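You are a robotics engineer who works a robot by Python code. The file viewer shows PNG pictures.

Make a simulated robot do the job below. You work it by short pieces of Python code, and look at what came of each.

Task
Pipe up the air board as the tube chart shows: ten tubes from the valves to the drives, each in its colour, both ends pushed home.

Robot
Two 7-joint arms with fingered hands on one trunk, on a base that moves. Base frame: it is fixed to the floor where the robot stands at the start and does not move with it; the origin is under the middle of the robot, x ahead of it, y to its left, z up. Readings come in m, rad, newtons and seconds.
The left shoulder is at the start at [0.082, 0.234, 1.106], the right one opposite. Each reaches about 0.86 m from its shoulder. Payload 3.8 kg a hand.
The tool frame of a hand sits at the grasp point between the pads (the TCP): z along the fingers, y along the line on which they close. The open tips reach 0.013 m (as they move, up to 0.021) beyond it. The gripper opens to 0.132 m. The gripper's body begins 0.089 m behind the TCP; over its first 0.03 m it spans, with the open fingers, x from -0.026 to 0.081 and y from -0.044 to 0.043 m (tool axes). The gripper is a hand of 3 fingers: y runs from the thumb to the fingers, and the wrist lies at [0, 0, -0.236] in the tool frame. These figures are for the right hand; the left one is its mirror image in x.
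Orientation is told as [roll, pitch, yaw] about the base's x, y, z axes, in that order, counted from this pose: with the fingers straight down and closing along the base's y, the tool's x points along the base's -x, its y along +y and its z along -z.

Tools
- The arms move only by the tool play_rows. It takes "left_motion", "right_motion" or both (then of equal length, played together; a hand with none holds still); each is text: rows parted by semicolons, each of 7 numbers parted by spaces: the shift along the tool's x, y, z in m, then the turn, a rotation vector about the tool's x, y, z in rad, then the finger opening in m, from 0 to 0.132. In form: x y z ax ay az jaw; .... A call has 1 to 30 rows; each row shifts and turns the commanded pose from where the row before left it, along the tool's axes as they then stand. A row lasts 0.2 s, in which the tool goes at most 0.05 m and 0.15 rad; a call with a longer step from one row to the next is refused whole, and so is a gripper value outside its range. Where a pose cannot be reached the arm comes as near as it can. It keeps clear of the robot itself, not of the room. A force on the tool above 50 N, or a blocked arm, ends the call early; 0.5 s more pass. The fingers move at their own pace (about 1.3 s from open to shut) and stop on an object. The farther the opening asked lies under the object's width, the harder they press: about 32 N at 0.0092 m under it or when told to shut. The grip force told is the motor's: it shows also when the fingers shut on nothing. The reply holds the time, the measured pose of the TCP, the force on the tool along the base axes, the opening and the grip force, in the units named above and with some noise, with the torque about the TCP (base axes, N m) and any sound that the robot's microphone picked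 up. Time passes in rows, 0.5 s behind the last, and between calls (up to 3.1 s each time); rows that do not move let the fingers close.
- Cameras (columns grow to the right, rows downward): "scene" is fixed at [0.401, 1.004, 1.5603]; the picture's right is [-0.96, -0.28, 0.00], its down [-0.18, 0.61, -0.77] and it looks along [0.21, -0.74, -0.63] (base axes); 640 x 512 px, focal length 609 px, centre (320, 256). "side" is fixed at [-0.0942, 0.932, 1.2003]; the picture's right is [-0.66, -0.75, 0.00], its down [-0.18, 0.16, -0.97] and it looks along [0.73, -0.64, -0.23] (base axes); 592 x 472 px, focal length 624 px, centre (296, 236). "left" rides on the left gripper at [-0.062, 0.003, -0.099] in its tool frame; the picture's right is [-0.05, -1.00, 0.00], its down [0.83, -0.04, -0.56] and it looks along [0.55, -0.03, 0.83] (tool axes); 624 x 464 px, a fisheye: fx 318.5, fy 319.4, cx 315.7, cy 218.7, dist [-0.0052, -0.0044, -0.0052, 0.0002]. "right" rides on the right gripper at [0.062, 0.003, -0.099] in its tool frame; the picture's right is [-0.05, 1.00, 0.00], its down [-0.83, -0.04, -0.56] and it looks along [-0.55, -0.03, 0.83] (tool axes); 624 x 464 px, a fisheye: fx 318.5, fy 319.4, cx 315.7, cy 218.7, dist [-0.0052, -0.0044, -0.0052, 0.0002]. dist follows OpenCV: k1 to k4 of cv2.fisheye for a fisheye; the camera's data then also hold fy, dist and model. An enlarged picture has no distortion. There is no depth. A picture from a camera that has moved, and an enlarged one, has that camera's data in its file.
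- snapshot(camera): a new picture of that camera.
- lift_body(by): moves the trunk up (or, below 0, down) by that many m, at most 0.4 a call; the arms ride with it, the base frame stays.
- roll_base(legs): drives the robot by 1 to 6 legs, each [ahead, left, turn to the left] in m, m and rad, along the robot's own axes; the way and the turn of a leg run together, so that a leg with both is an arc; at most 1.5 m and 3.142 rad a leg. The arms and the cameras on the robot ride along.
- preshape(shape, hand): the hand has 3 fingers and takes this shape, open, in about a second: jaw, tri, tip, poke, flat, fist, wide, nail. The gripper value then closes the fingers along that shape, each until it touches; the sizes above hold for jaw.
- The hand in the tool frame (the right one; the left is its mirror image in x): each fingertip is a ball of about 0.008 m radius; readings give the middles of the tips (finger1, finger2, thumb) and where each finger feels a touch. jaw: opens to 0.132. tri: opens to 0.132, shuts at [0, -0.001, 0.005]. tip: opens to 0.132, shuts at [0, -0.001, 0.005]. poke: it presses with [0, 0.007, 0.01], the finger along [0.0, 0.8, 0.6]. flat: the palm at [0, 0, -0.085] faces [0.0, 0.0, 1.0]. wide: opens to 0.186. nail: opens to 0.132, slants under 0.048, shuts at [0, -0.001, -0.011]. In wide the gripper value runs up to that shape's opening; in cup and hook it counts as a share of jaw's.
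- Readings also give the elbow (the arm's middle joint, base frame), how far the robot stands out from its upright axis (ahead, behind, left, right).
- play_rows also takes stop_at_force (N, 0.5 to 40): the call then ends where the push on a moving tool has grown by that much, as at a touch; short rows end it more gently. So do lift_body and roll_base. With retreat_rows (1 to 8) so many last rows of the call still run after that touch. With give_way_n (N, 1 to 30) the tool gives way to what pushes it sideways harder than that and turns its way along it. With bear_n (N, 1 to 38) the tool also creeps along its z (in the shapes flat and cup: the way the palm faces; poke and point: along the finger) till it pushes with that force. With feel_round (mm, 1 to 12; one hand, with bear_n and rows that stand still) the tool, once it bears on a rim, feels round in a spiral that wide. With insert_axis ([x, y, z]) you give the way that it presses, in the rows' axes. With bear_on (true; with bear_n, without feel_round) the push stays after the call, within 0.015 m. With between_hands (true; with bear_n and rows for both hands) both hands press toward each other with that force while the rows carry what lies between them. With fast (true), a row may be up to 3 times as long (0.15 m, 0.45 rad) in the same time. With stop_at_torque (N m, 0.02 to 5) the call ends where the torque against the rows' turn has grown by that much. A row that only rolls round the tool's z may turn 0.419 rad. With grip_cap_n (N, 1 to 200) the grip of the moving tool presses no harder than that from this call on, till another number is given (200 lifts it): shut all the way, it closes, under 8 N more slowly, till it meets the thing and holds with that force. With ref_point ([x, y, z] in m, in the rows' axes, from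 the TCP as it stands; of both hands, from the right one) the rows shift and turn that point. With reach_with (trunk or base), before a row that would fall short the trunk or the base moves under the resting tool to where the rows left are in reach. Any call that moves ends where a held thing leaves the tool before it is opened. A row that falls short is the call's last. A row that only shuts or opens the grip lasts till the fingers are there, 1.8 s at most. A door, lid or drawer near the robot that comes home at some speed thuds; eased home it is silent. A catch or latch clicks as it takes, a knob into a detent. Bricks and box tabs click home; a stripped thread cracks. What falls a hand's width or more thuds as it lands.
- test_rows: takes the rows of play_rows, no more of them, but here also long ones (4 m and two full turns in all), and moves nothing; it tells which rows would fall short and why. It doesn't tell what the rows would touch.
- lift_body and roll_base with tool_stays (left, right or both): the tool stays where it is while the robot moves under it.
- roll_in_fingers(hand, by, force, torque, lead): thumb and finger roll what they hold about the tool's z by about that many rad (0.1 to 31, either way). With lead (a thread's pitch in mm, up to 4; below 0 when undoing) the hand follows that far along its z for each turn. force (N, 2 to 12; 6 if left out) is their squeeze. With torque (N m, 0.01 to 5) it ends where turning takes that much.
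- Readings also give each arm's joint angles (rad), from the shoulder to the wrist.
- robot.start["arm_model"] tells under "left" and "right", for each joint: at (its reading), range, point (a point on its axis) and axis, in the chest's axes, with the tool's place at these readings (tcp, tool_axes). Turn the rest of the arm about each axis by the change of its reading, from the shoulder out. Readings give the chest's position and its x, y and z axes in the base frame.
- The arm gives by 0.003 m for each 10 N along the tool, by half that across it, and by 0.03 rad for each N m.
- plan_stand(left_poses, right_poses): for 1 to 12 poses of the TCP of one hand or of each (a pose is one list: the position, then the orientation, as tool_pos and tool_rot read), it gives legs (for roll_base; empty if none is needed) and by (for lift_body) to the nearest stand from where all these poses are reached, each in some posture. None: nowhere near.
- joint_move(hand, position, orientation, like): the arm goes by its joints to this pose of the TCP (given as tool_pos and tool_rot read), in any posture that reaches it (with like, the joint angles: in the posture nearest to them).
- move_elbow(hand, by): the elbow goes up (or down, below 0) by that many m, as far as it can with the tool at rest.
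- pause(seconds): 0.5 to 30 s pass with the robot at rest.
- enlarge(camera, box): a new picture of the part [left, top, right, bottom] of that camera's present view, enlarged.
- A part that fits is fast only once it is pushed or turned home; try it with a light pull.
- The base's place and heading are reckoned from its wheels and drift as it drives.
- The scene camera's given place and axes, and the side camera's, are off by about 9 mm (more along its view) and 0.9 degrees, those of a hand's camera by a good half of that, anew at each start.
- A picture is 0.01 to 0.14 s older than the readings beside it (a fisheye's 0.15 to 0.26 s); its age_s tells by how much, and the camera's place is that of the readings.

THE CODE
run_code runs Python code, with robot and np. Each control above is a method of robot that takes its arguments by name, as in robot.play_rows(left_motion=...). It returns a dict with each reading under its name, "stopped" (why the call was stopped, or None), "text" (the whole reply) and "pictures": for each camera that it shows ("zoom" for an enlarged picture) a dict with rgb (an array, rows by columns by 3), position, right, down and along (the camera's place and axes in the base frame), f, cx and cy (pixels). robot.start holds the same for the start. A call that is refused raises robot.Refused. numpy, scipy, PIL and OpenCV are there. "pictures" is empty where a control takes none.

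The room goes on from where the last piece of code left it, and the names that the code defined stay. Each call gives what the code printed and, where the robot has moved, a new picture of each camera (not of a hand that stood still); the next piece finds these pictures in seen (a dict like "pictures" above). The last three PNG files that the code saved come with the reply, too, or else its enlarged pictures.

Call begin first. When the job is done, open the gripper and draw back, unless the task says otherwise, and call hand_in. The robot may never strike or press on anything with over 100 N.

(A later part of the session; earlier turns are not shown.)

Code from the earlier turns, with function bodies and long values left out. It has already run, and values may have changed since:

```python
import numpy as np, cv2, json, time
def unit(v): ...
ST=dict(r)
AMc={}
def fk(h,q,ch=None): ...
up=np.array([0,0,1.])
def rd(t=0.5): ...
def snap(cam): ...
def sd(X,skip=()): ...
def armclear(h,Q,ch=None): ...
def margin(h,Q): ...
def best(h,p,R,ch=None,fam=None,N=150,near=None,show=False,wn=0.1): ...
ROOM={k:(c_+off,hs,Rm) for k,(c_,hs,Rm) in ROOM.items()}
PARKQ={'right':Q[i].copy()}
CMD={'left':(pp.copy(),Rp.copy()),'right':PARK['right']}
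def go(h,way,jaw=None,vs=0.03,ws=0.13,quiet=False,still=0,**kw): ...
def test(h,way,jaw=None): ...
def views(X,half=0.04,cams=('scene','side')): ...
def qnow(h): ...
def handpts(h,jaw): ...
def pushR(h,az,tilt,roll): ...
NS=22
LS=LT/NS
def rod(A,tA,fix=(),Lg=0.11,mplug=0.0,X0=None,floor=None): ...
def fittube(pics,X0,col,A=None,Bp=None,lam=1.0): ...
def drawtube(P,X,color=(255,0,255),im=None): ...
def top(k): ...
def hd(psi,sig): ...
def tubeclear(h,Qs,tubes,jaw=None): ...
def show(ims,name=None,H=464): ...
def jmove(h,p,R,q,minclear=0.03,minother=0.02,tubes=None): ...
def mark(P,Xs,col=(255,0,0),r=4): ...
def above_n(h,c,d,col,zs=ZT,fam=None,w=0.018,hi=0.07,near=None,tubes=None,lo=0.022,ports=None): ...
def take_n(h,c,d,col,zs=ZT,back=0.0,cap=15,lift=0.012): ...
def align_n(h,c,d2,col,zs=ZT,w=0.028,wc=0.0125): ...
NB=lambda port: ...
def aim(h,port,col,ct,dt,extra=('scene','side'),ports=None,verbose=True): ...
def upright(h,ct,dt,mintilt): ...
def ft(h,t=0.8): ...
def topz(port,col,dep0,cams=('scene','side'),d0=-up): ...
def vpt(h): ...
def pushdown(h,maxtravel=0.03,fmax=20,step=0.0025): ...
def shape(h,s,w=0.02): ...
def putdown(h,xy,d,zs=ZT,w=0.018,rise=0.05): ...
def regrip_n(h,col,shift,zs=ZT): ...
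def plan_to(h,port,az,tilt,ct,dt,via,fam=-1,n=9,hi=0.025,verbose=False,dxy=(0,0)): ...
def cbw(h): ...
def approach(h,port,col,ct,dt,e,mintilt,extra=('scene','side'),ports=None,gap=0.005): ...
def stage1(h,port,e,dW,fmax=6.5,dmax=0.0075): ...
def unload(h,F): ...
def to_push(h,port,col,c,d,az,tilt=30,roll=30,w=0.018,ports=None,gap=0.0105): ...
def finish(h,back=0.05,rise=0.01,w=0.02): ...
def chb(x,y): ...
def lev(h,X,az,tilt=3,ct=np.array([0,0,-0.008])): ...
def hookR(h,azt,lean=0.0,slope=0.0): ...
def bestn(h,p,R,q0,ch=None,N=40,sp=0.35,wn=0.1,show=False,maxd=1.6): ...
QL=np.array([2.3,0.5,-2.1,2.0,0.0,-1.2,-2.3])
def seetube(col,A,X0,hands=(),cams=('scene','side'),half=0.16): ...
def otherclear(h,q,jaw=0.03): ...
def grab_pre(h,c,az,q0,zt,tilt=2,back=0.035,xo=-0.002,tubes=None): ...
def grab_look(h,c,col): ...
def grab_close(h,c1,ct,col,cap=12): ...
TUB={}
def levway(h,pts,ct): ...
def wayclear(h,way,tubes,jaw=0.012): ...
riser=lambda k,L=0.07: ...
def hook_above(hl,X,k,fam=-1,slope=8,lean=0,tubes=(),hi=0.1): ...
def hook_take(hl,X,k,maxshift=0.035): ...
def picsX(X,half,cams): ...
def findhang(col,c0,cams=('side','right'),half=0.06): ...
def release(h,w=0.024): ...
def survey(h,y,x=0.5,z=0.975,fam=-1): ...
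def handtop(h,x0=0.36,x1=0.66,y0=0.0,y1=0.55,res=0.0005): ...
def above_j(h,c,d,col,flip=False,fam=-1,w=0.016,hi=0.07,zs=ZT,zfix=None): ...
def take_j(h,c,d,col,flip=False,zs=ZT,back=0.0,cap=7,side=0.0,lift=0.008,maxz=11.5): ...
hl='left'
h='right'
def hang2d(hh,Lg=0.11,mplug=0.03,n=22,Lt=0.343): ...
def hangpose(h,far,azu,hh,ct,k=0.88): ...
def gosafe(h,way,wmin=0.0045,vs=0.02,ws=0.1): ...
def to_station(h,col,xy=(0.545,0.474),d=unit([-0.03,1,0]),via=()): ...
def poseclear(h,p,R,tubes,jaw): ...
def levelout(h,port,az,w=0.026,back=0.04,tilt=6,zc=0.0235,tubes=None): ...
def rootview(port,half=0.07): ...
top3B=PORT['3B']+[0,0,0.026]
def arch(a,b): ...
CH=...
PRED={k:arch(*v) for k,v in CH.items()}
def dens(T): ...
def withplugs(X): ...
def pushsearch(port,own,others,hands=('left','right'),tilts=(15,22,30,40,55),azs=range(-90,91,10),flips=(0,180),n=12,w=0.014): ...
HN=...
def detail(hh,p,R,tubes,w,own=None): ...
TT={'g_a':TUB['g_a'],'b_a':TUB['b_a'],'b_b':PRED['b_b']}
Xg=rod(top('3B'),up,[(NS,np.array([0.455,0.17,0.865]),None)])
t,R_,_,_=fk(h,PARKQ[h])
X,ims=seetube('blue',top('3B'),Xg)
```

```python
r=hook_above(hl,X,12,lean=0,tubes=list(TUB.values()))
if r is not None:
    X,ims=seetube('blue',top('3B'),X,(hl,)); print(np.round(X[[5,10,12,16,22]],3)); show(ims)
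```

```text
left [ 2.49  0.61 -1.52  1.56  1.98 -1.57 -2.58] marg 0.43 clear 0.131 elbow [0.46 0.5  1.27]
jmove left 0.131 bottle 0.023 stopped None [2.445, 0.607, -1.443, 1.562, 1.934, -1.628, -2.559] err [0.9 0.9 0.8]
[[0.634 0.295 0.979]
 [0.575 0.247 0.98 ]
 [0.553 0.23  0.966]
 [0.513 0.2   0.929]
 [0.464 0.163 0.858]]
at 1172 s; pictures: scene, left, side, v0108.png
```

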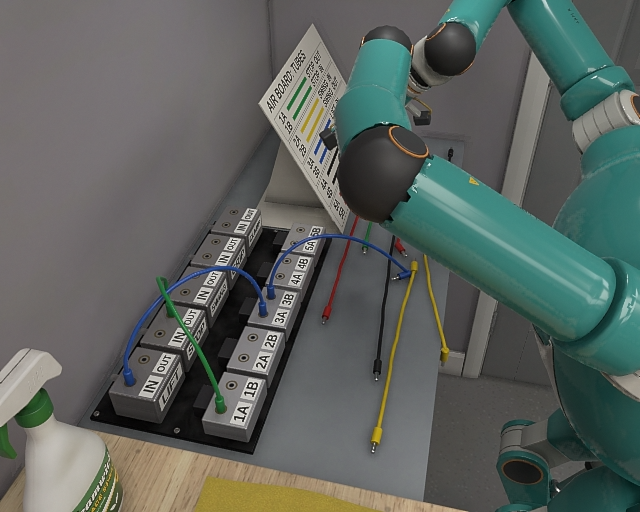

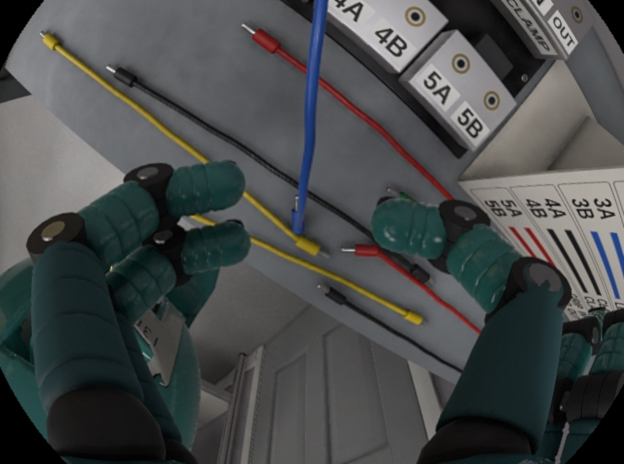

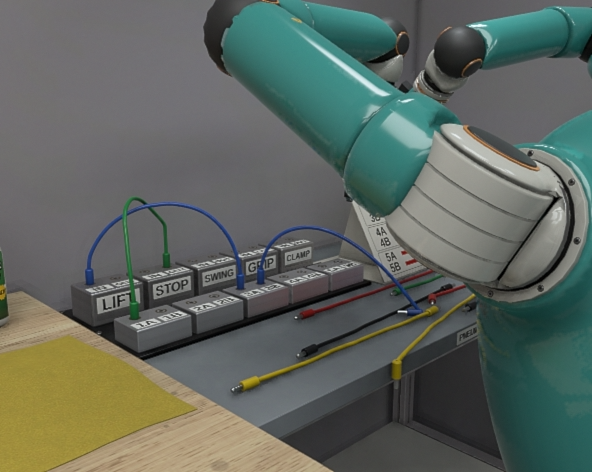

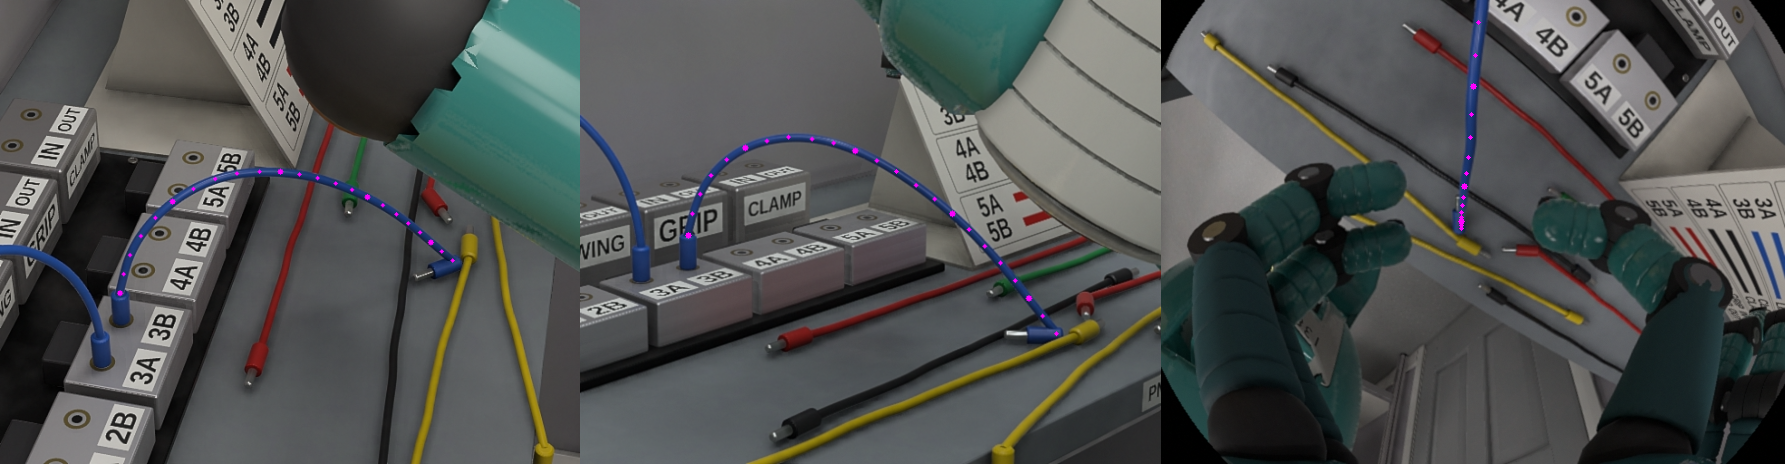

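```python
ok=hook_take(hl,X,12); print(ok,ST[hl+'_grip_width'])
for cxy in ((0.54,0.145),(0.57,0.135),(0.59,0.13)):
    for az in (35,45,55,65):
        p_,R_=lev(h,[cxy[0],cxy[1],0.99],az,2,np.array([0,0,0.005])); print(cxy,az,end=' '); q=bestn(h,p_-0.035*R_[:,2],R_,QL,wn=0.02,show=True)
print(QL)
```

```text
room 0.136 tubes [0.064]
room 0.058 tubes [0.017]
True 0.0
(0.54, 0.145) 35 none
(0.54, 0.145) 45 none
(0.54, 0.145) 55 none
(0.54, 0.145) 65 none
(0.57, 0.135) 35 none
(0.57, 0.135) 45 none
(0.57, 0.135) 55 none
(0.57, 0.135) 65 none
(0.59, 0.13) 35 none
(0.59, 0.13) 45 [ 2.33  1.78 -2.51  2.46 -1.36 -0.68 -2.01] marg 0.05 arm 0.061 all 0.061
(0.59, 0.13) 55 none
(0.59, 0.13) 65 none
[ 2.3  0.5 -2.1  2.   0.  -1.2 -2.3]
at 1177 s; pictures: scene, left, side
```

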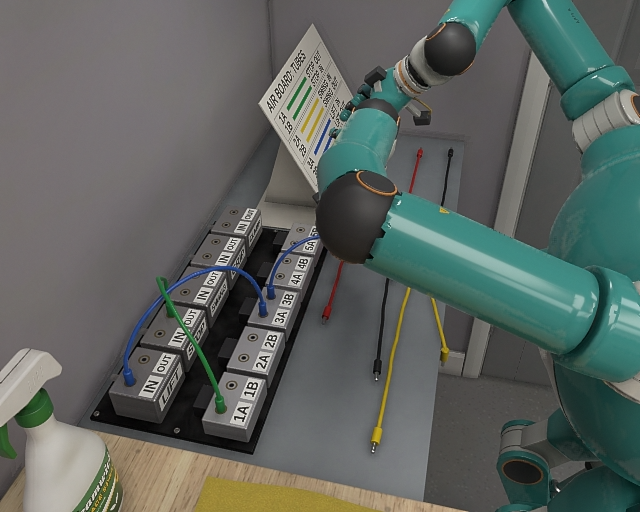

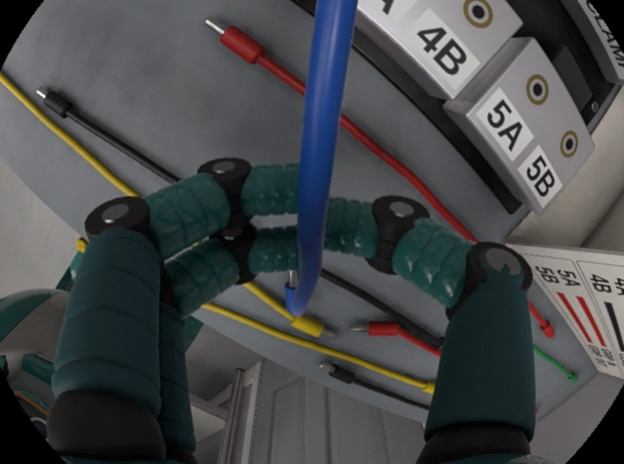

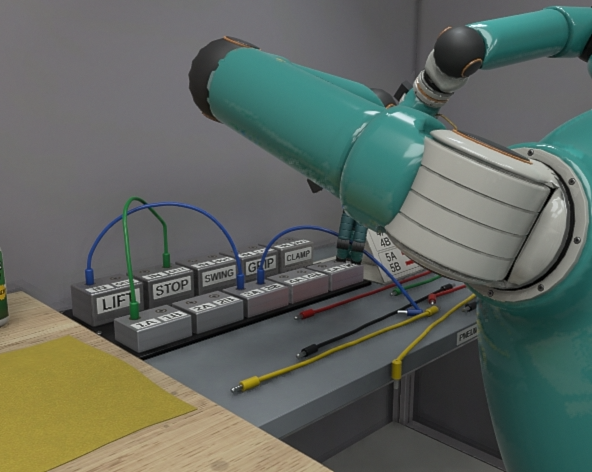

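```python
for cxy in ((0.61,0.155),(0.62,0.13),(0.64,0.13),(0.66,0.13),(0.64,0.11)):
  for z in (0.97,1.0):
    for az in (35,45,55,70):
        p_,R_=lev(h,[cxy[0],cxy[1],z],az,2,np.array([0,0,0.005])); q=bestn(h,p_-0.035*R_[:,2],R_,QL,wn=0.02,N=25)
        if q is not None: print(cxy,z,az,np.round(q,2),'marg %.2f arm %.3f'%(margin(h,q),armclear(h,q)[0]),detail(h,p_,R_,{},0.03))
print(AMc[h]['lo'],AMc[h]['hi'])
```

```text
(0.61, 0.155) 0.97 45 [ 2.09  1.62 -2.29  2.41 -1.23 -0.77 -2.11] marg 0.10 arm 0.075 chart F2mid 30
(0.61, 0.155) 1.0 45 [ 2.37  1.64 -2.5   2.44 -1.2  -0.74 -2.07] marg 0.07 arm 0.078 chart F2mid 43
(0.62, 0.13) 0.97 35 [ 2.27  1.54 -2.53  2.48 -1.03 -1.02 -2.24] marg 0.03 arm 0.086 chart F2mid 22
(0.62, 0.13) 0.97 45 [ 2.16  1.67 -2.36  2.35 -1.37 -0.74 -1.96] marg 0.16 arm 0.070 chart F2mid 16
(0.62, 0.13) 1.0 45 [ 2.3   1.74 -2.4   2.39 -1.33 -0.64 -1.94] marg 0.13 arm 0.065 chart F2mid 30
(0.64, 0.13) 0.97 35 [ 2.22  1.53 -2.44  2.42 -1.01 -0.97 -2.22] marg 0.09 arm 0.086 chart F2mid 4
(0.64, 0.13) 0.97 45 [ 2.13  1.63 -2.31  2.29 -1.37 -0.72 -1.91] marg 0.22 arm 0.075 chart F2mid -2
(0.64, 0.13) 1.0 35 [ 2.38  1.59 -2.51  2.46 -0.94 -0.9  -2.23] marg 0.06 arm 0.087 chart F2mid 19
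(0.64, 0.13) 1.0 45 [ 2.24  1.7  -2.32  2.33 -1.33 -0.63 -1.9 ] marg 0.19 arm 0.070 chart F2mid 12
(0.66, 0.13) 0.97 35 [ 2.17  1.52 -2.34  2.36 -0.99 -0.92 -2.21] marg 0.15 arm 0.086 chart F2mid -13
(0.66, 0.13) 0.97 45 [ 2.13  1.59 -2.29  2.23 -1.37 -0.72 -1.86] marg 0.28 arm 0.081 chart F2mid -16
(0.66, 0.13) 1.0 35 [ 2.3   1.58 -2.39  2.4  -0.93 -0.84 -2.22] marg 0.12 arm 0.087 chart F2mid 1
(0.66, 0.13) 1.0 45 [ 2.21  1.66 -2.27  2.26 -1.34 -0.62 -1.85] marg 0.25 arm 0.074 chart F2mid -5
(0.64, 0.11) 0.97 35 [ 2.21  1.62 -2.43  2.4  -1.08 -0.89 -2.18] marg 0.11 arm 0.078 chart F2tip 0
(0.64, 0.11) 0.97 45 [ 2.09  1.7  -2.27  2.27 -1.48 -0.68 -1.81] marg 0.25 arm 0.066 chart F2tip -2
(0.64, 0.11) 1.0 35 [ 2.36  1.69 -2.48  2.44 -1.02 -0.8  -2.2 ] marg 0.07 arm 0.072 chart F2tip 15
(0.64, 0.11) 1.0 45 [ 2.21  1.77 -2.29  2.3  -1.46 -0.59 -1.79] marg 0.21 arm 0.062 chart F2tip 12
[-1.1519 -0.4014 -2.5656  0.0349 -2.8623 -2.0071 -3.002 ] [2.9671 2.5656 2.5656 2.5133 2.8623 2.0071 3.002 ]
at 1177 s; pictures: none, as the robot has not moved
```

```python
def hang(A,k,r,hh,mp=0.05,Lg=0.11):
    P=A+[r,0,hh]; s=np.linspace(0,1,NS+1); X0=np.array([A+(P-A)*min(i/k,1)+np.array([1,0,-0.3])*max(i-k,0)*LS+np.array([-0.01,0,0.01])*np.sin(np.pi*min(i/k,1)) for i in range(NS+1)])
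    return rod(A,up,[(k,P,None)],Lg=Lg,mplug=mp,X0=X0)
A0=np.array([0,0,0.918])
for k,r_,hh in [(13,0.09,0.142),(12,0.09,0.142),(12,0.07,0.16),(12,0.05,0.172),(12,0.03,0.18),(12,0.11,0.13),(13,0.11,0.15),(13,0.09,0.165),(14,0.11,0.17),(14,0.13,0.15)]:
    Y=hang(A0,k,r_,hh); t=unit(Y[k+1]-Y[k-1]); print(k,r_,hh,'end r %.3f z %.3f'%(Y[-1,0],Y[-1,2]),'slope at hook %.0f'%np.degrees(np.arcsin(t[2])),'root %.0f'%np.degrees(np.arctan2(*(Y[1]-Y[0])[[0,2]])),'apex %.3f'%Y[:,2].max())
hp=np.array([0,0,-0.022])
def hookpose(A,az,r,hh,slope=0,lean=0):
    R=hookR(hl,az,lean,slope); return A+hd(az,0)*r+[0,0,hh]-R@hp,R
wayH=[hookpose(top3B,az,r_,hh,s) for az,r_,hh,s in [(-141,0.135,0.085,5),(-145,0.11,0.125,0),(-160,0.09,0.15,-10),(-190,0.08,0.155,-10),(-220,0.07,0.16,-15),(-250,0.06,0.168,-20),(-275,0.06,0.168,-20),(-303,0.06,0.168,-20),(-303,0.11,0.14,0)]]
print(np.round(CMD[hl][0]+CMD[hl][1]@hp-top3B,3)); wayclear(hl,wayH,list(TUB.values()),jaw=0.002); print(test(hl,wayH[:5])); print(qnow(hl))
q=qnow(hl)
for P in wayH:
    q=bestn(hl,P[0],P[1],q,wn=0.1,show=True)
    if q is None: break
```

```text
13 0.09 0.142 end r 0.206 z 0.982 slope at hook -10 root -3 apex 1.061
12 0.09 0.142 end r 0.222 z 0.982 slope at hook 1 root 1 apex 1.059
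12 0.07 0.16 end r 0.214 z 1.026 slope at hook 16 root -0 apex 1.079
12 0.05 0.172 end r 0.200 z 1.065 slope at hook 28 root -1 apex 1.097
12 0.03 0.18 end r 0.181 z 1.103 slope at hook 40 root -2 apex 1.116
12 0.11 0.13 end r 0.238 z 0.964 slope at hook -2 root 5 apex 1.046
13 0.11 0.15 end r 0.238 z 1.013 slope at hook 4 root 3 apex 1.067
13 0.09 0.165 end r 0.223 z 1.044 slope at hook 12 root 1 apex 1.083
14 0.11 0.17 end r 0.231 z 1.063 slope at hook 10 root 2 apex 1.088
14 0.13 0.15 end r 0.246 z 1.024 slope at hook -0 root 4 apex 1.067
[-0.111 -0.091  0.035]
room 0.064 tubes [0.231 0.129]
room 0.104 tubes [0.215 0.139]
room 0.138 tubes [0.19  0.125]
room 0.158 tubes [0.168 0.098]
room 0.161 tubes [0.13  0.068]
room 0.154 tubes [0.112 0.055]
room 0.132 tubes [0.1   0.053]
room 0.113 tubes [0.1   0.053]
room 0.079 tubes [0.047 0.009]
left hand would fall short: row 3, 4, 5 (row 3: joint 6, 7 at its end (1 is at the shoulder); short by 0.004 m and 0.035 rad; another posture of the arm reaches the last pose; with reach_with the robot looks for a place from which the rows are in reach)
[ 2.288  0.597 -1.529  1.667  1.777 -1.478 -2.494]
[ 2.3   0.64 -1.42  1.61  1.84 -1.58 -2.58] marg 0.42 arm 0.154 all 0.103
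[ 2.23  0.69 -1.25  1.52  1.86 -1.72 -2.74] marg 0.26 arm 0.167 all 0.137
none
at 1177 s; pictures: scene, side
```

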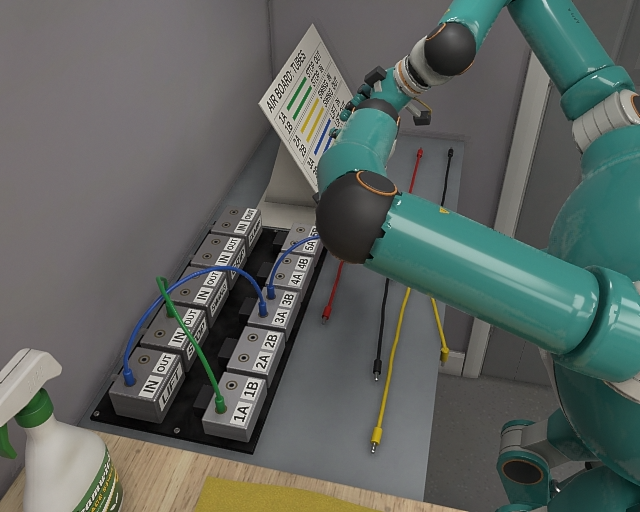

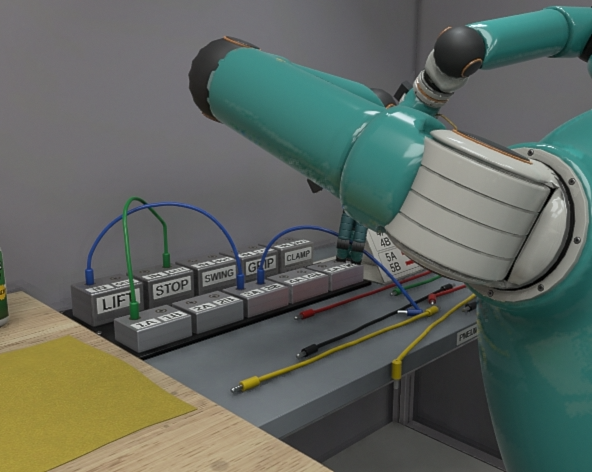

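```python
spec=[(-141,0.135,0.085,5),(-135,0.11,0.125,0),(-125,0.08,0.155,-10),(-100,0.055,0.17,-20),(-70,0.04,0.177,-25),(-40,0.03,0.18,-25),(-10,0.028,0.18,-25),(20,0.03,0.18,-25),(40,0.04,0.177,-25),(55,0.05,0.172,-20),(55,0.09,0.145,0)]
wayH=[hookpose(top3B,az,r_,hh,s) for az,r_,hh,s in spec]
wayclear(hl,wayH,list(TUB.values()),jaw=0.002)
q=qnow(hl)
for P,s in zip(wayH,spec):
    print(s,end=' '); q2=bestn(hl,P[0],P[1],q,wn=0.1,show=True)
    if q2 is not None: q=q2; print('      other %.3f'%otherclear(hl,q[None])[0] if False else '',end='')
```

```text
room 0.064 tubes [0.231 0.129]
room 0.104 tubes [0.217 0.144]
room 0.129 tubes [0.188 0.134]
room 0.137 tubes [0.161 0.116]
room 0.133 tubes [0.16  0.116]
room 0.133 tubes [0.145 0.096]
room 0.142 tubes [0.135 0.081]
room 0.141 tubes [0.134 0.075]
room 0.128 tubes [0.13  0.071]
room 0.118 tubes [0.115 0.062]
room 0.088 tubes [0.067 0.021]
(-141, 0.135, 0.085, 5) [ 2.31  0.64 -1.44  1.61  1.85 -1.57 -2.58] marg 0.42 arm 0.153 all 0.103
(-135, 0.11, 0.125, 0) [ 2.34  0.66 -1.41  1.43  1.95 -1.63 -2.64] marg 0.36 arm 0.153 all 0.126
(-125, 0.08, 0.155, -10) [ 2.31  0.69 -1.36  1.23  2.06 -1.66 -2.65] marg 0.35 arm 0.159 all 0.133
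(-100, 0.055, 0.17, -20) [ 2.32  0.77 -1.42  1.18  2.16 -1.5  -2.37] marg 0.51 arm 0.156 all 0.147
(-70, 0.04, 0.177, -25) [ 2.32  0.9  -1.43  1.35  2.05 -1.3  -1.82] marg 0.65 arm 0.176 all 0.130
(-40, 0.03, 0.18, -25) [ 2.34  0.93 -1.43  1.48  1.82 -1.3  -1.18] marg 0.63 arm 0.189 all 0.139
(-10, 0.028, 0.18, -25) [ 2.37  0.89 -1.44  1.5   1.64 -1.43 -0.6 ] marg 0.58 arm 0.183 all 0.154
(20, 0.03, 0.18, -25) [ 2.49  0.8  -1.62  1.42  1.68 -1.53 -0.11] marg 0.48 arm 0.161 all 0.139
(40, 0.04, 0.177, -25) [ 2.56  0.72 -1.77  1.31  1.78 -1.58  0.14] marg 0.41 arm 0.145 all 0.125
(55, 0.05, 0.172, -20) [ 2.57  0.7  -1.86  1.19  1.92 -1.62  0.28] marg 0.39 arm 0.140 all 0.115
(55, 0.09, 0.145, 0) [ 2.46  0.76 -1.89  0.98  2.2  -1.57  0.01] marg 0.43 arm 0.106 all 0.085
at 1177 s; pictures: none, as the robot has not moved
```

```python
p,R=CMD[h]; way=[(p+[-0.04,-0.06,0.01],R),(p+[-0.07,-0.13,0.02],R)]; wayclear(h,way,[X],jaw=0.03); tt=test(h,way); print(tt[:200])
if 'every row' in tt:
    go(h,way,vs=0.04,quiet=True)
    print(test(hl,wayH[:4])[:200])
    for P in wayH[:3]:
        go(hl,P,vs=0.012,ws=0.08,quiet=True); print(ft(hl)[0],end=' ')
    rd(1.0)
```

```text
room 0.093 tubes [0.147]
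room 0.134 tubes [0.195]
every row is in reach
every row is in reach
[-0.11  0.   -0.02] [-0.19 -0.1  -0.37] [-0.11  0.27 -0.95]
at 1186 s; pictures: scene, right, left, side
```

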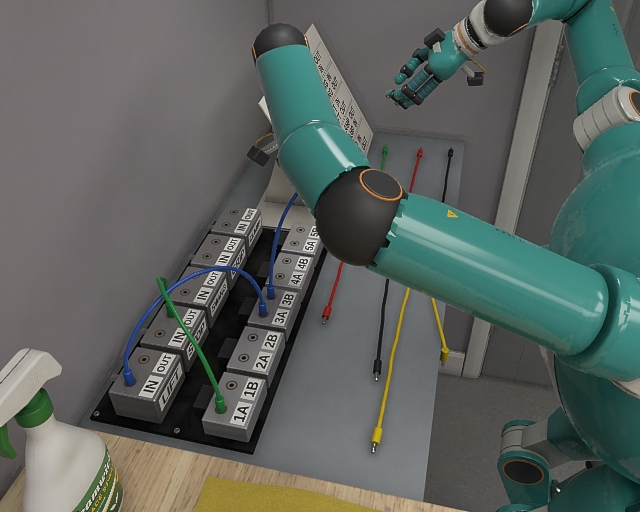

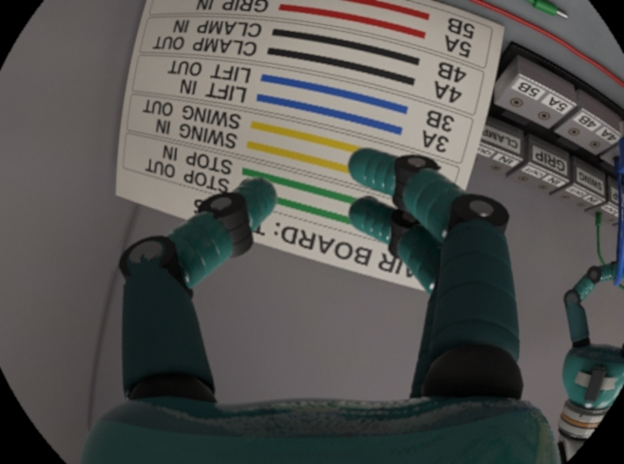

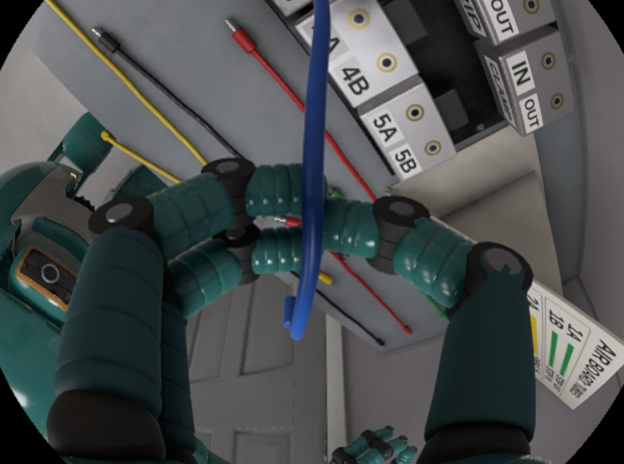

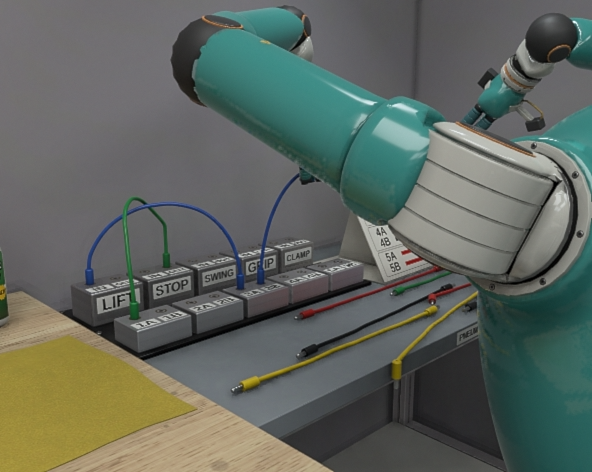

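```python
for P in wayH[3:6]:
    go(hl,P,vs=0.01,ws=0.07,quiet=True); F,T=ft(hl); print(F,end=' ')
    if np.linalg.norm(F)>2.5: break
rd(1.0)
```

```text
[-0.26  0.18 -0.74] [ 0.07 -0.08 -1.1 ] [-0.16 -0.21 -0.2 ]
at 1197 s; pictures: scene, left, side
```

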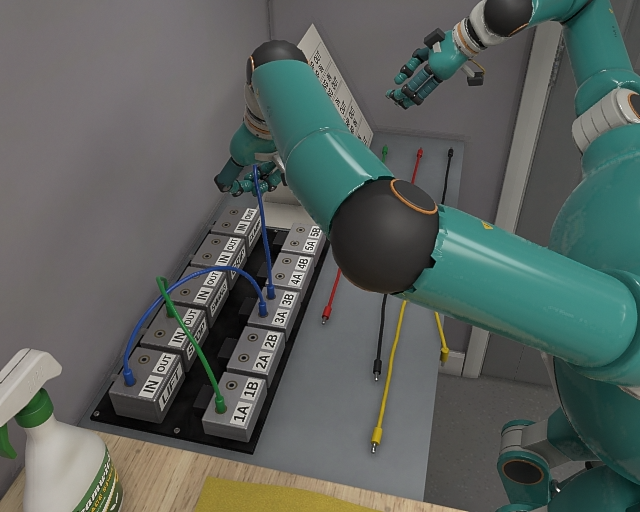

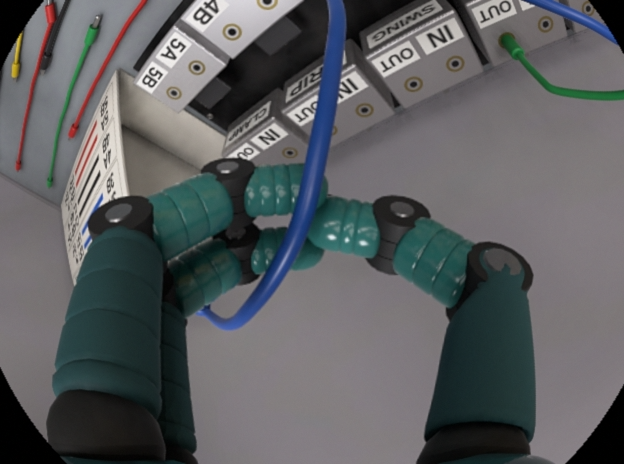

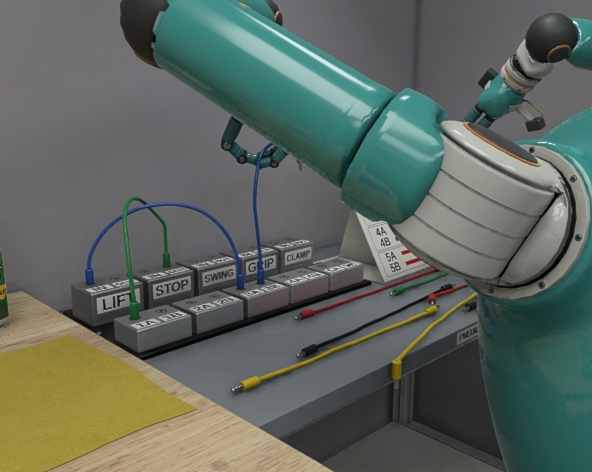

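```python
ims=[]
for s in [(-20,0.04,0.175,-25),(5,0.042,0.173,-25)]:
    go(hl,hookpose(top3B,*s),vs=0.01,ws=0.07,quiet=True); F,T=ft(hl); print(F,end=' ')
    ims.append(snap('left')['rgb'])
    if np.linalg.norm(F)>2.5: break
rd(1.0); show(ims+[P['rgb'] for P in views(np.array([0.76,0.28,1.07]),0.13)])
```

```text
[-0.1  -0.31 -0.4 ] [ 0.17 -0.27  0.06]
at 1206 s; pictures: scene, left, side, v0109.png
```

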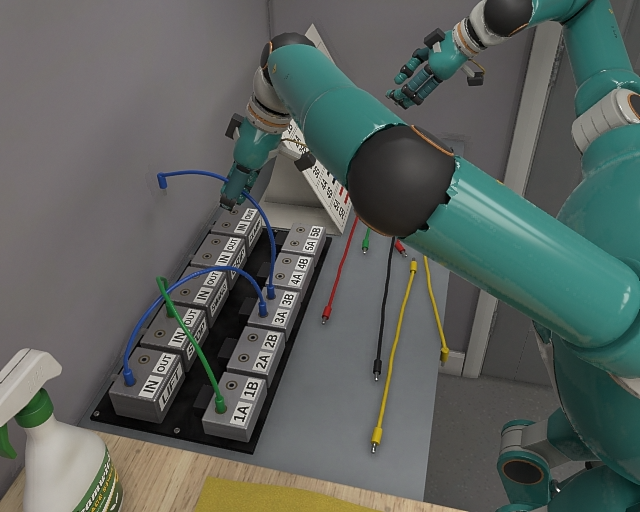

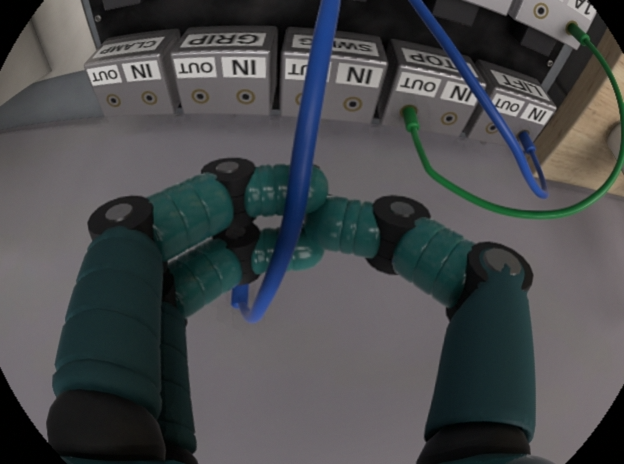

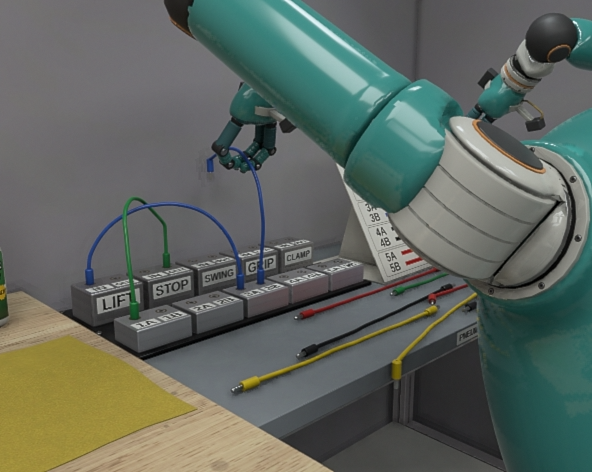

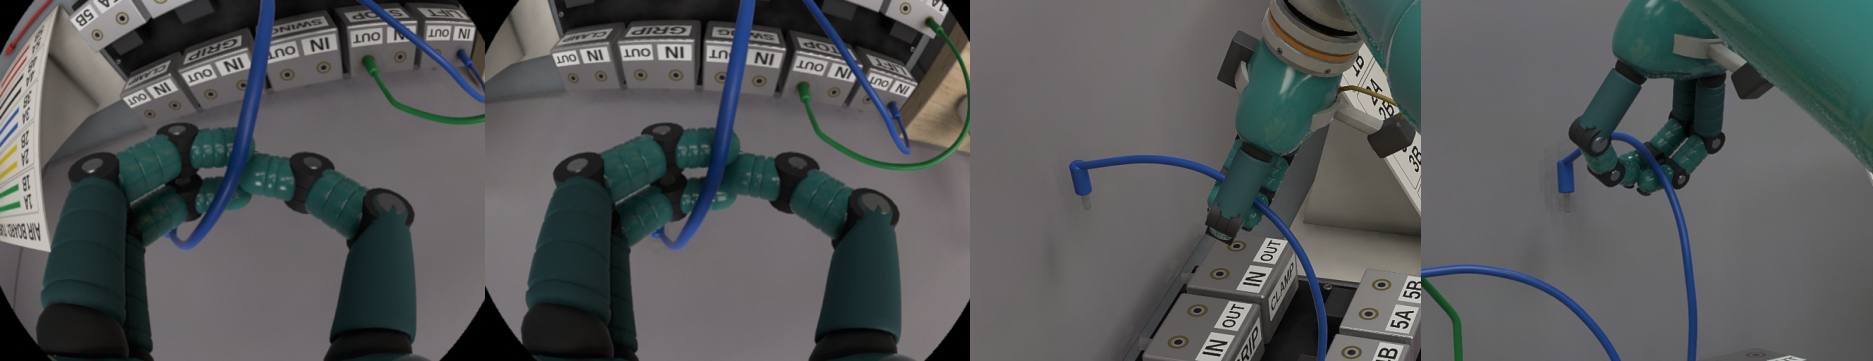

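```python
for s in [(25,0.044,0.173,-25),(45,0.046,0.172,-25),(62,0.048,0.171,-22)]:
    go(hl,hookpose(top3B,*s),vs=0.008,ws=0.06,quiet=True); F,T=ft(hl); print(F,end=' ')
    if np.linalg.norm(F)>2.5: break
rd(2.0)
c,ims=findhang('blue',top3B+hd(50,0)*0.19+[0,0,0.15],cams=('side','scene'),half=0.07); print(c); show(ims)
```

```text
[-0.05 -0.16 -0.25] [-0.24 -0.11 -0.21] [ 0.23  0.15 -0.14] blob [0.787  0.4633 1.0588] [0.0003 0.0003]
plug blue [0.7859 0.4641 1.057 ] [ 0.0008  0.0004 -1.    ] inl 90 / 94 
[0.7859 0.4641 1.057 ]
at 1217 s; pictures: scene, left, side, v0110.png
```

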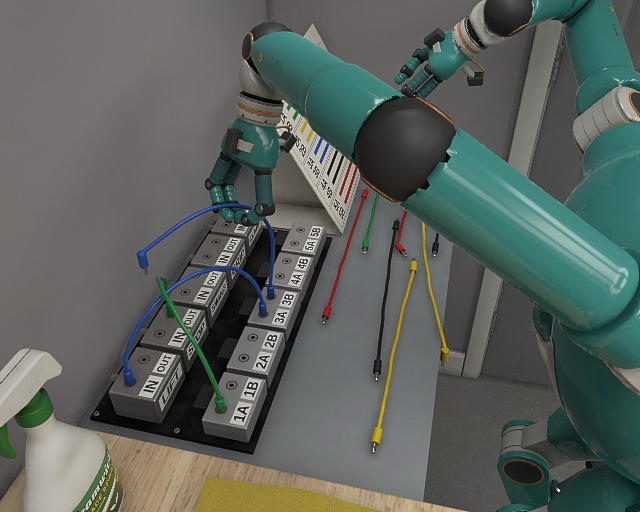

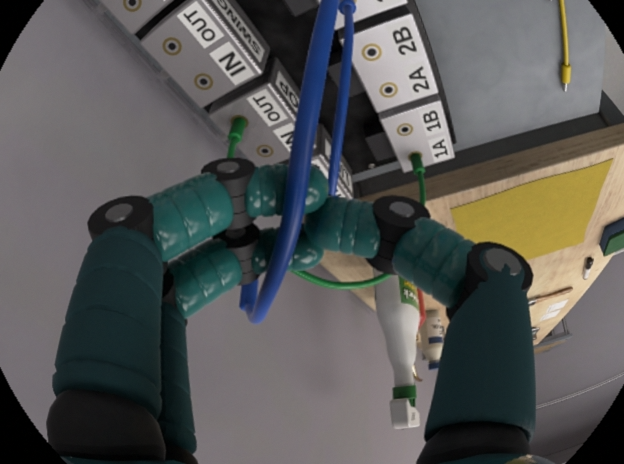

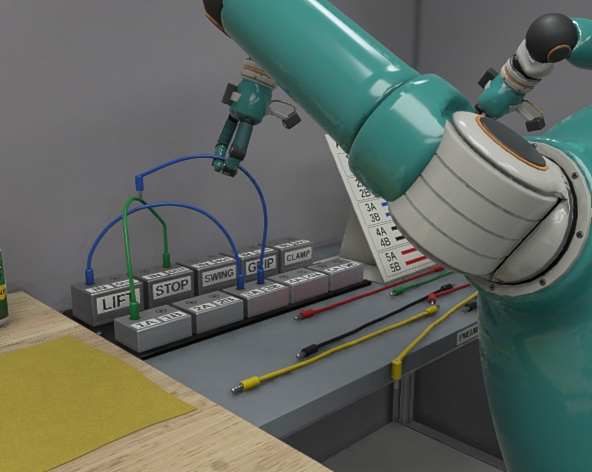

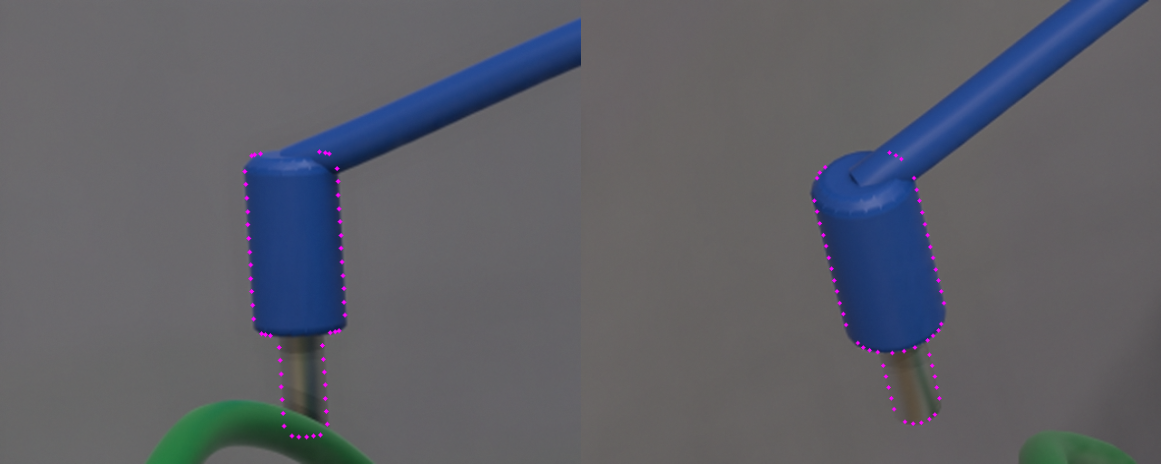

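```python
way=[hookpose(top3B,*s) for s in [(63,0.07,0.163,-12),(63,0.09,0.15,-2)]]
wayclear(hl,way,list(TUB.values()),jaw=0.002)
for P in way:
    go(hl,P,vs=0.006,ws=0.05,quiet=True); F,T=ft(hl); print(F,end=' ')
rd(2.0)
c,ims=findhang('blue',top3B+hd(55,0)*0.215+[0,0,0.095],cams=('side','scene'),half=0.05); print(c); show(ims+[P['rgb'] for P in views(np.array([0.75,0.46,1.0]),0.1)])
```

```text
room 0.109 tubes [0.092 0.044]
room 0.097 tubes [0.067 0.024]
[-0.04 -0.2  -0.5 ] [ 0.05  0.07 -0.58] blob [0.7875 0.5032 1.0031] [0.0004 0.0004]
plug blue [0.7863 0.5041 1.0017] [-0.0032 -0.0001 -1.    ] inl 77 / 83 
[0.7863 0.5041 1.0017]
at 1225 s; pictures: scene, left, side, v0111.png
```

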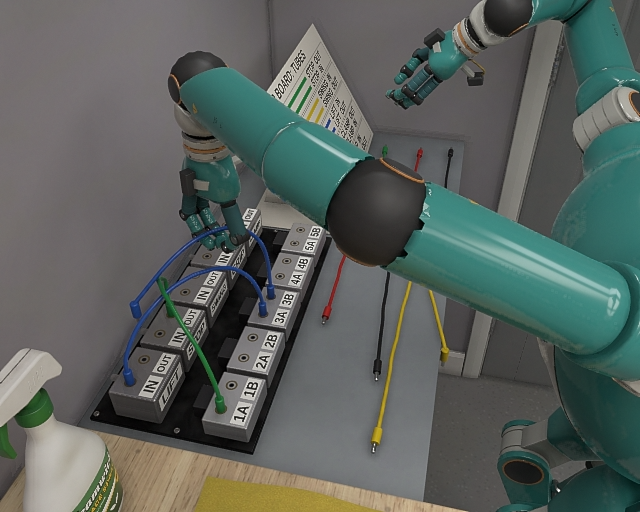

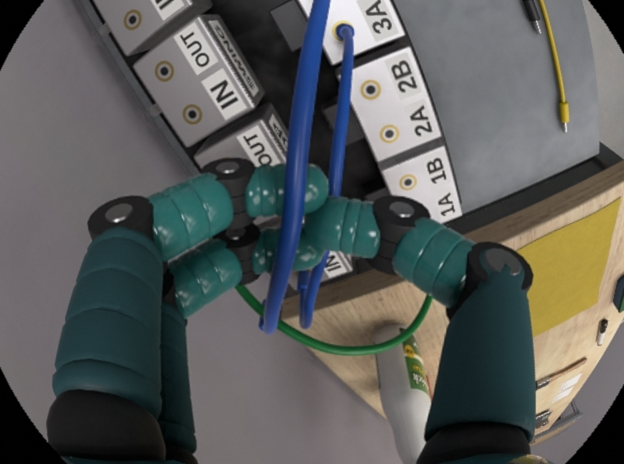

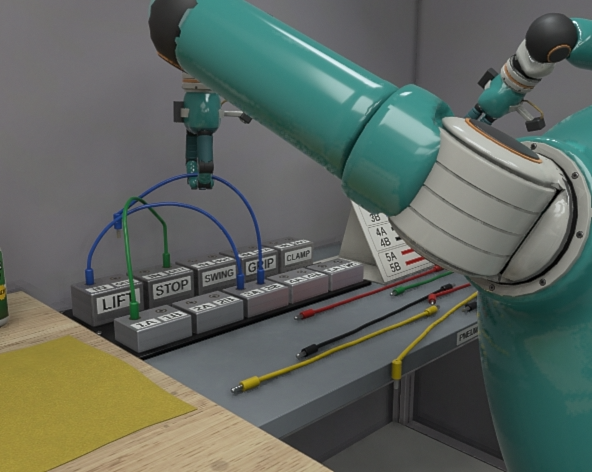

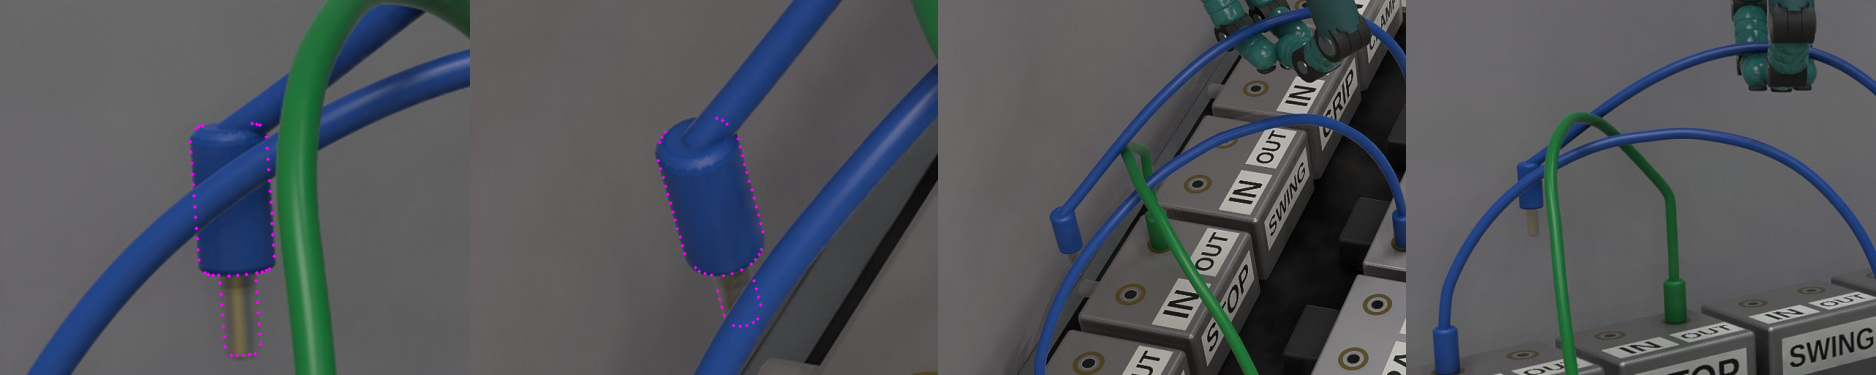

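```python
Xb=hang(np.array([0,0,0.918]),12,0.09,0.15); X0=np.array([top3B*[1,1,0]+hd(59,0)*y[0]+[0,0,y[2]] for y in Xb]); X0+=np.linspace(0,1,NS+1)[:,None]**2*(c+[0,0,0.012]-X0[-1])
X,ims=seetube('blue',top3B,X0,(hl,)); print(np.round(X[[6,12,17,19,22]],3))
for k_,col in (('g_a','green'),('b_a','blue')):
    Y,im2=seetube(col,TUB[k_][0],TUB[k_],(hl,)); print(k_,'moved',np.abs(Y-TUB[k_]).max()); TUB[k_]=Y
show(ims)
ctj=np.array([-0.002,-0.0005,0.005])
for z in (c[2],0.985):
  for az in (8,15,22,30):
    p_,R_=lev(h,[c[0],c[1],z],az,2,ctj); q=bestn(h,p_,R_,QL,wn=0.02,N=25)
    print('%.3f'%z,az,detail(h,p_,R_,TUB,0.03),'' if q is None else 'marg %.2f other %.3f'%(margin(h,q),otherclear(h,q)))
```

```text
[[0.669 0.335 1.012]
 [0.707 0.394 1.071]
 [0.751 0.455 1.054]
 [0.766 0.477 1.037]
 [0.788 0.508 1.009]]
g_a moved 0.113503512139421
b_a moved 0.010418304291498703
1.002 8 g_a F1mid -7 | b_a Tmid -3 | wall F1tip 63 marg 0.35 other 0.029
1.002 15 g_a F1mid -5 | b_a Tmid -4 | wall F1tip 60 marg 0.42 other 0.018
1.002 22 g_a F1mid -2 | b_a Tmid -2 | wall F1tip 57 marg 0.50 other 0.007
1.002 30 g_a F1kn -4 | b_a p3 -9 | wall F1tip 54 marg 0.51 other -0.004
0.985 8 g_a F1mid 6 | b_a Tmid -5 | valves box 47 marg 0.34 other 0.033
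0.985 15 g_a F1mid 5 | b_a Tmid -2 | valves box 47 marg 0.44 other 0.019
0.985 22 g_a F1kn 5 | b_a Tmid 1 | valves box 47 marg 0.50 other 0.007
0.985 30 g_a F1kn -2 | b_a Ttip 2 | valves box 47 marg 0.52 other -0.004
at 1231 s; pictures: v0112.png
```

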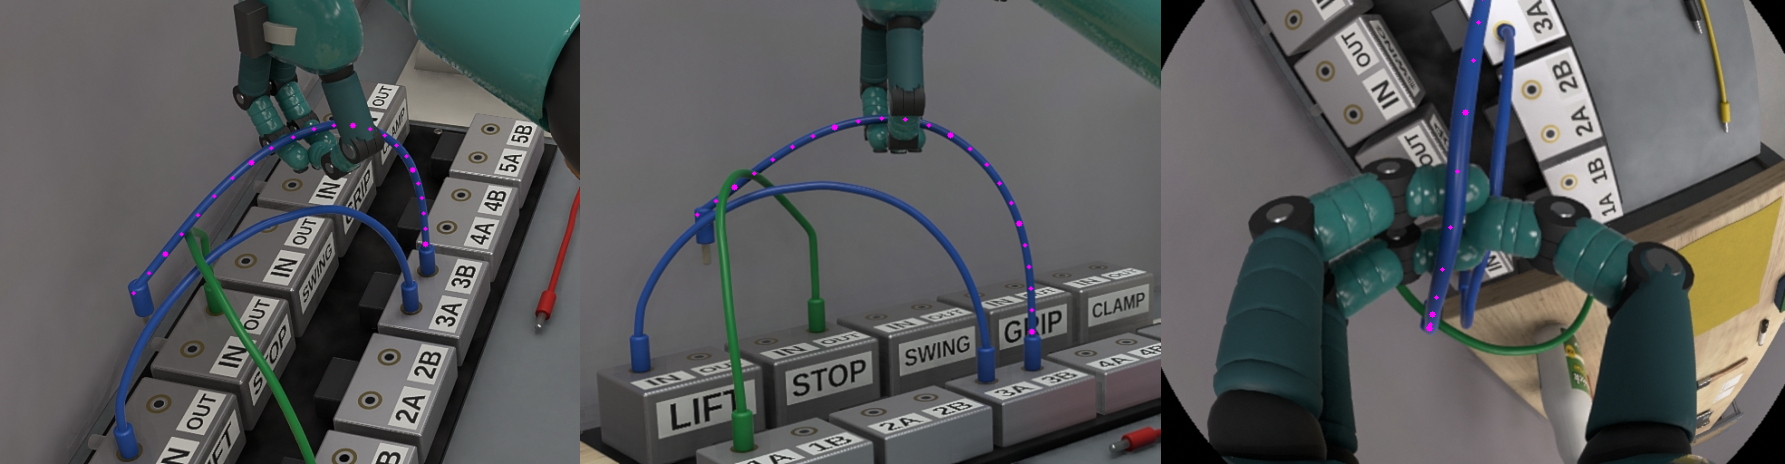

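```python
GA=np.array([[0.656,0.551,0.917],[0.659,0.55,0.932],[0.661,0.55,0.948],[0.665,0.549,0.963],[0.67,0.548,0.978],[0.676,0.545,0.993],[0.684,0.542,1.006],[0.694,0.538,1.018],[0.704,0.532,1.028],[0.716,0.524,1.036],[0.727,0.514,1.041],[0.739,0.503,1.042],[0.749,0.491,1.041],[0.758,0.479,1.036],[0.766,0.468,1.029],[0.773,0.457,1.02],[0.779,0.446,1.01],[0.784,0.435,1.0],[0.787,0.426,0.988],[0.789,0.421,0.973],[0.79,0.42,0.958],[0.791,0.421,0.942],[0.791,0.421,0.927]])
go(hl,hookpose(top3B,61,0.099,0.144,4),vs=0.005,ws=0.04,quiet=True); rd(2.0)
def refit(k,col,X0=None,cams=('scene','side'),maxmove=0.03):
    X0=TUB[k] if X0 is None else X0; ctr=(X0.min(0)+X0.max(0))/2; pics=views(ctr,0.13,cams)
    Y=fittube(pics,X0,col,A=X0[0],Bp=X0[-1]); mv=np.linalg.norm(Y-X0,axis=1).max(); print(k,'moved %.1f'%(mv*1e3))
    TUB[k]=Y if mv<maxmove else X0
    return [drawtube(P,TUB[k]) for P in pics]
ims=refit('g_a','green',GA)
c,im2=findhang('blue',c+[0.005,0.003,-0.008],cams=('side','scene'),half=0.04); print(c); show(ims+im2)
for az in (8,15,22):
    p_,R_=lev(h,c,az,2,ctj); q=bestn(h,p_,R_,QL,wn=0.02,N=25)
    print(az,detail(h,p_,R_,TUB,0.026),'' if q is None else 'marg %.2f other %.3f'%(margin(h,q),otherclear(h,q)))
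```

```text
g_a moved 3.4
blob [0.7923 0.5101 0.9946] [0.0003 0.0003]
plug blue [0.7915 0.5105 0.993 ] [-0.004  -0.0004 -1.    ] inl 78 / 83 
[0.7915 0.5105 0.993 ]
8 g_a p4 5 | b_a Tmid -6 | valves box 55 marg 0.32 other 0.024
15 g_a F1kn 1 | b_a Tmid -6 | wall F1tip 55 marg 0.42 other 0.013
22 g_a F1kn -5 | b_a Tmid -6 | wall F1tip 52 marg 0.50 other 0.004
at 1238 s; pictures: scene, left, side, v0113.png
```

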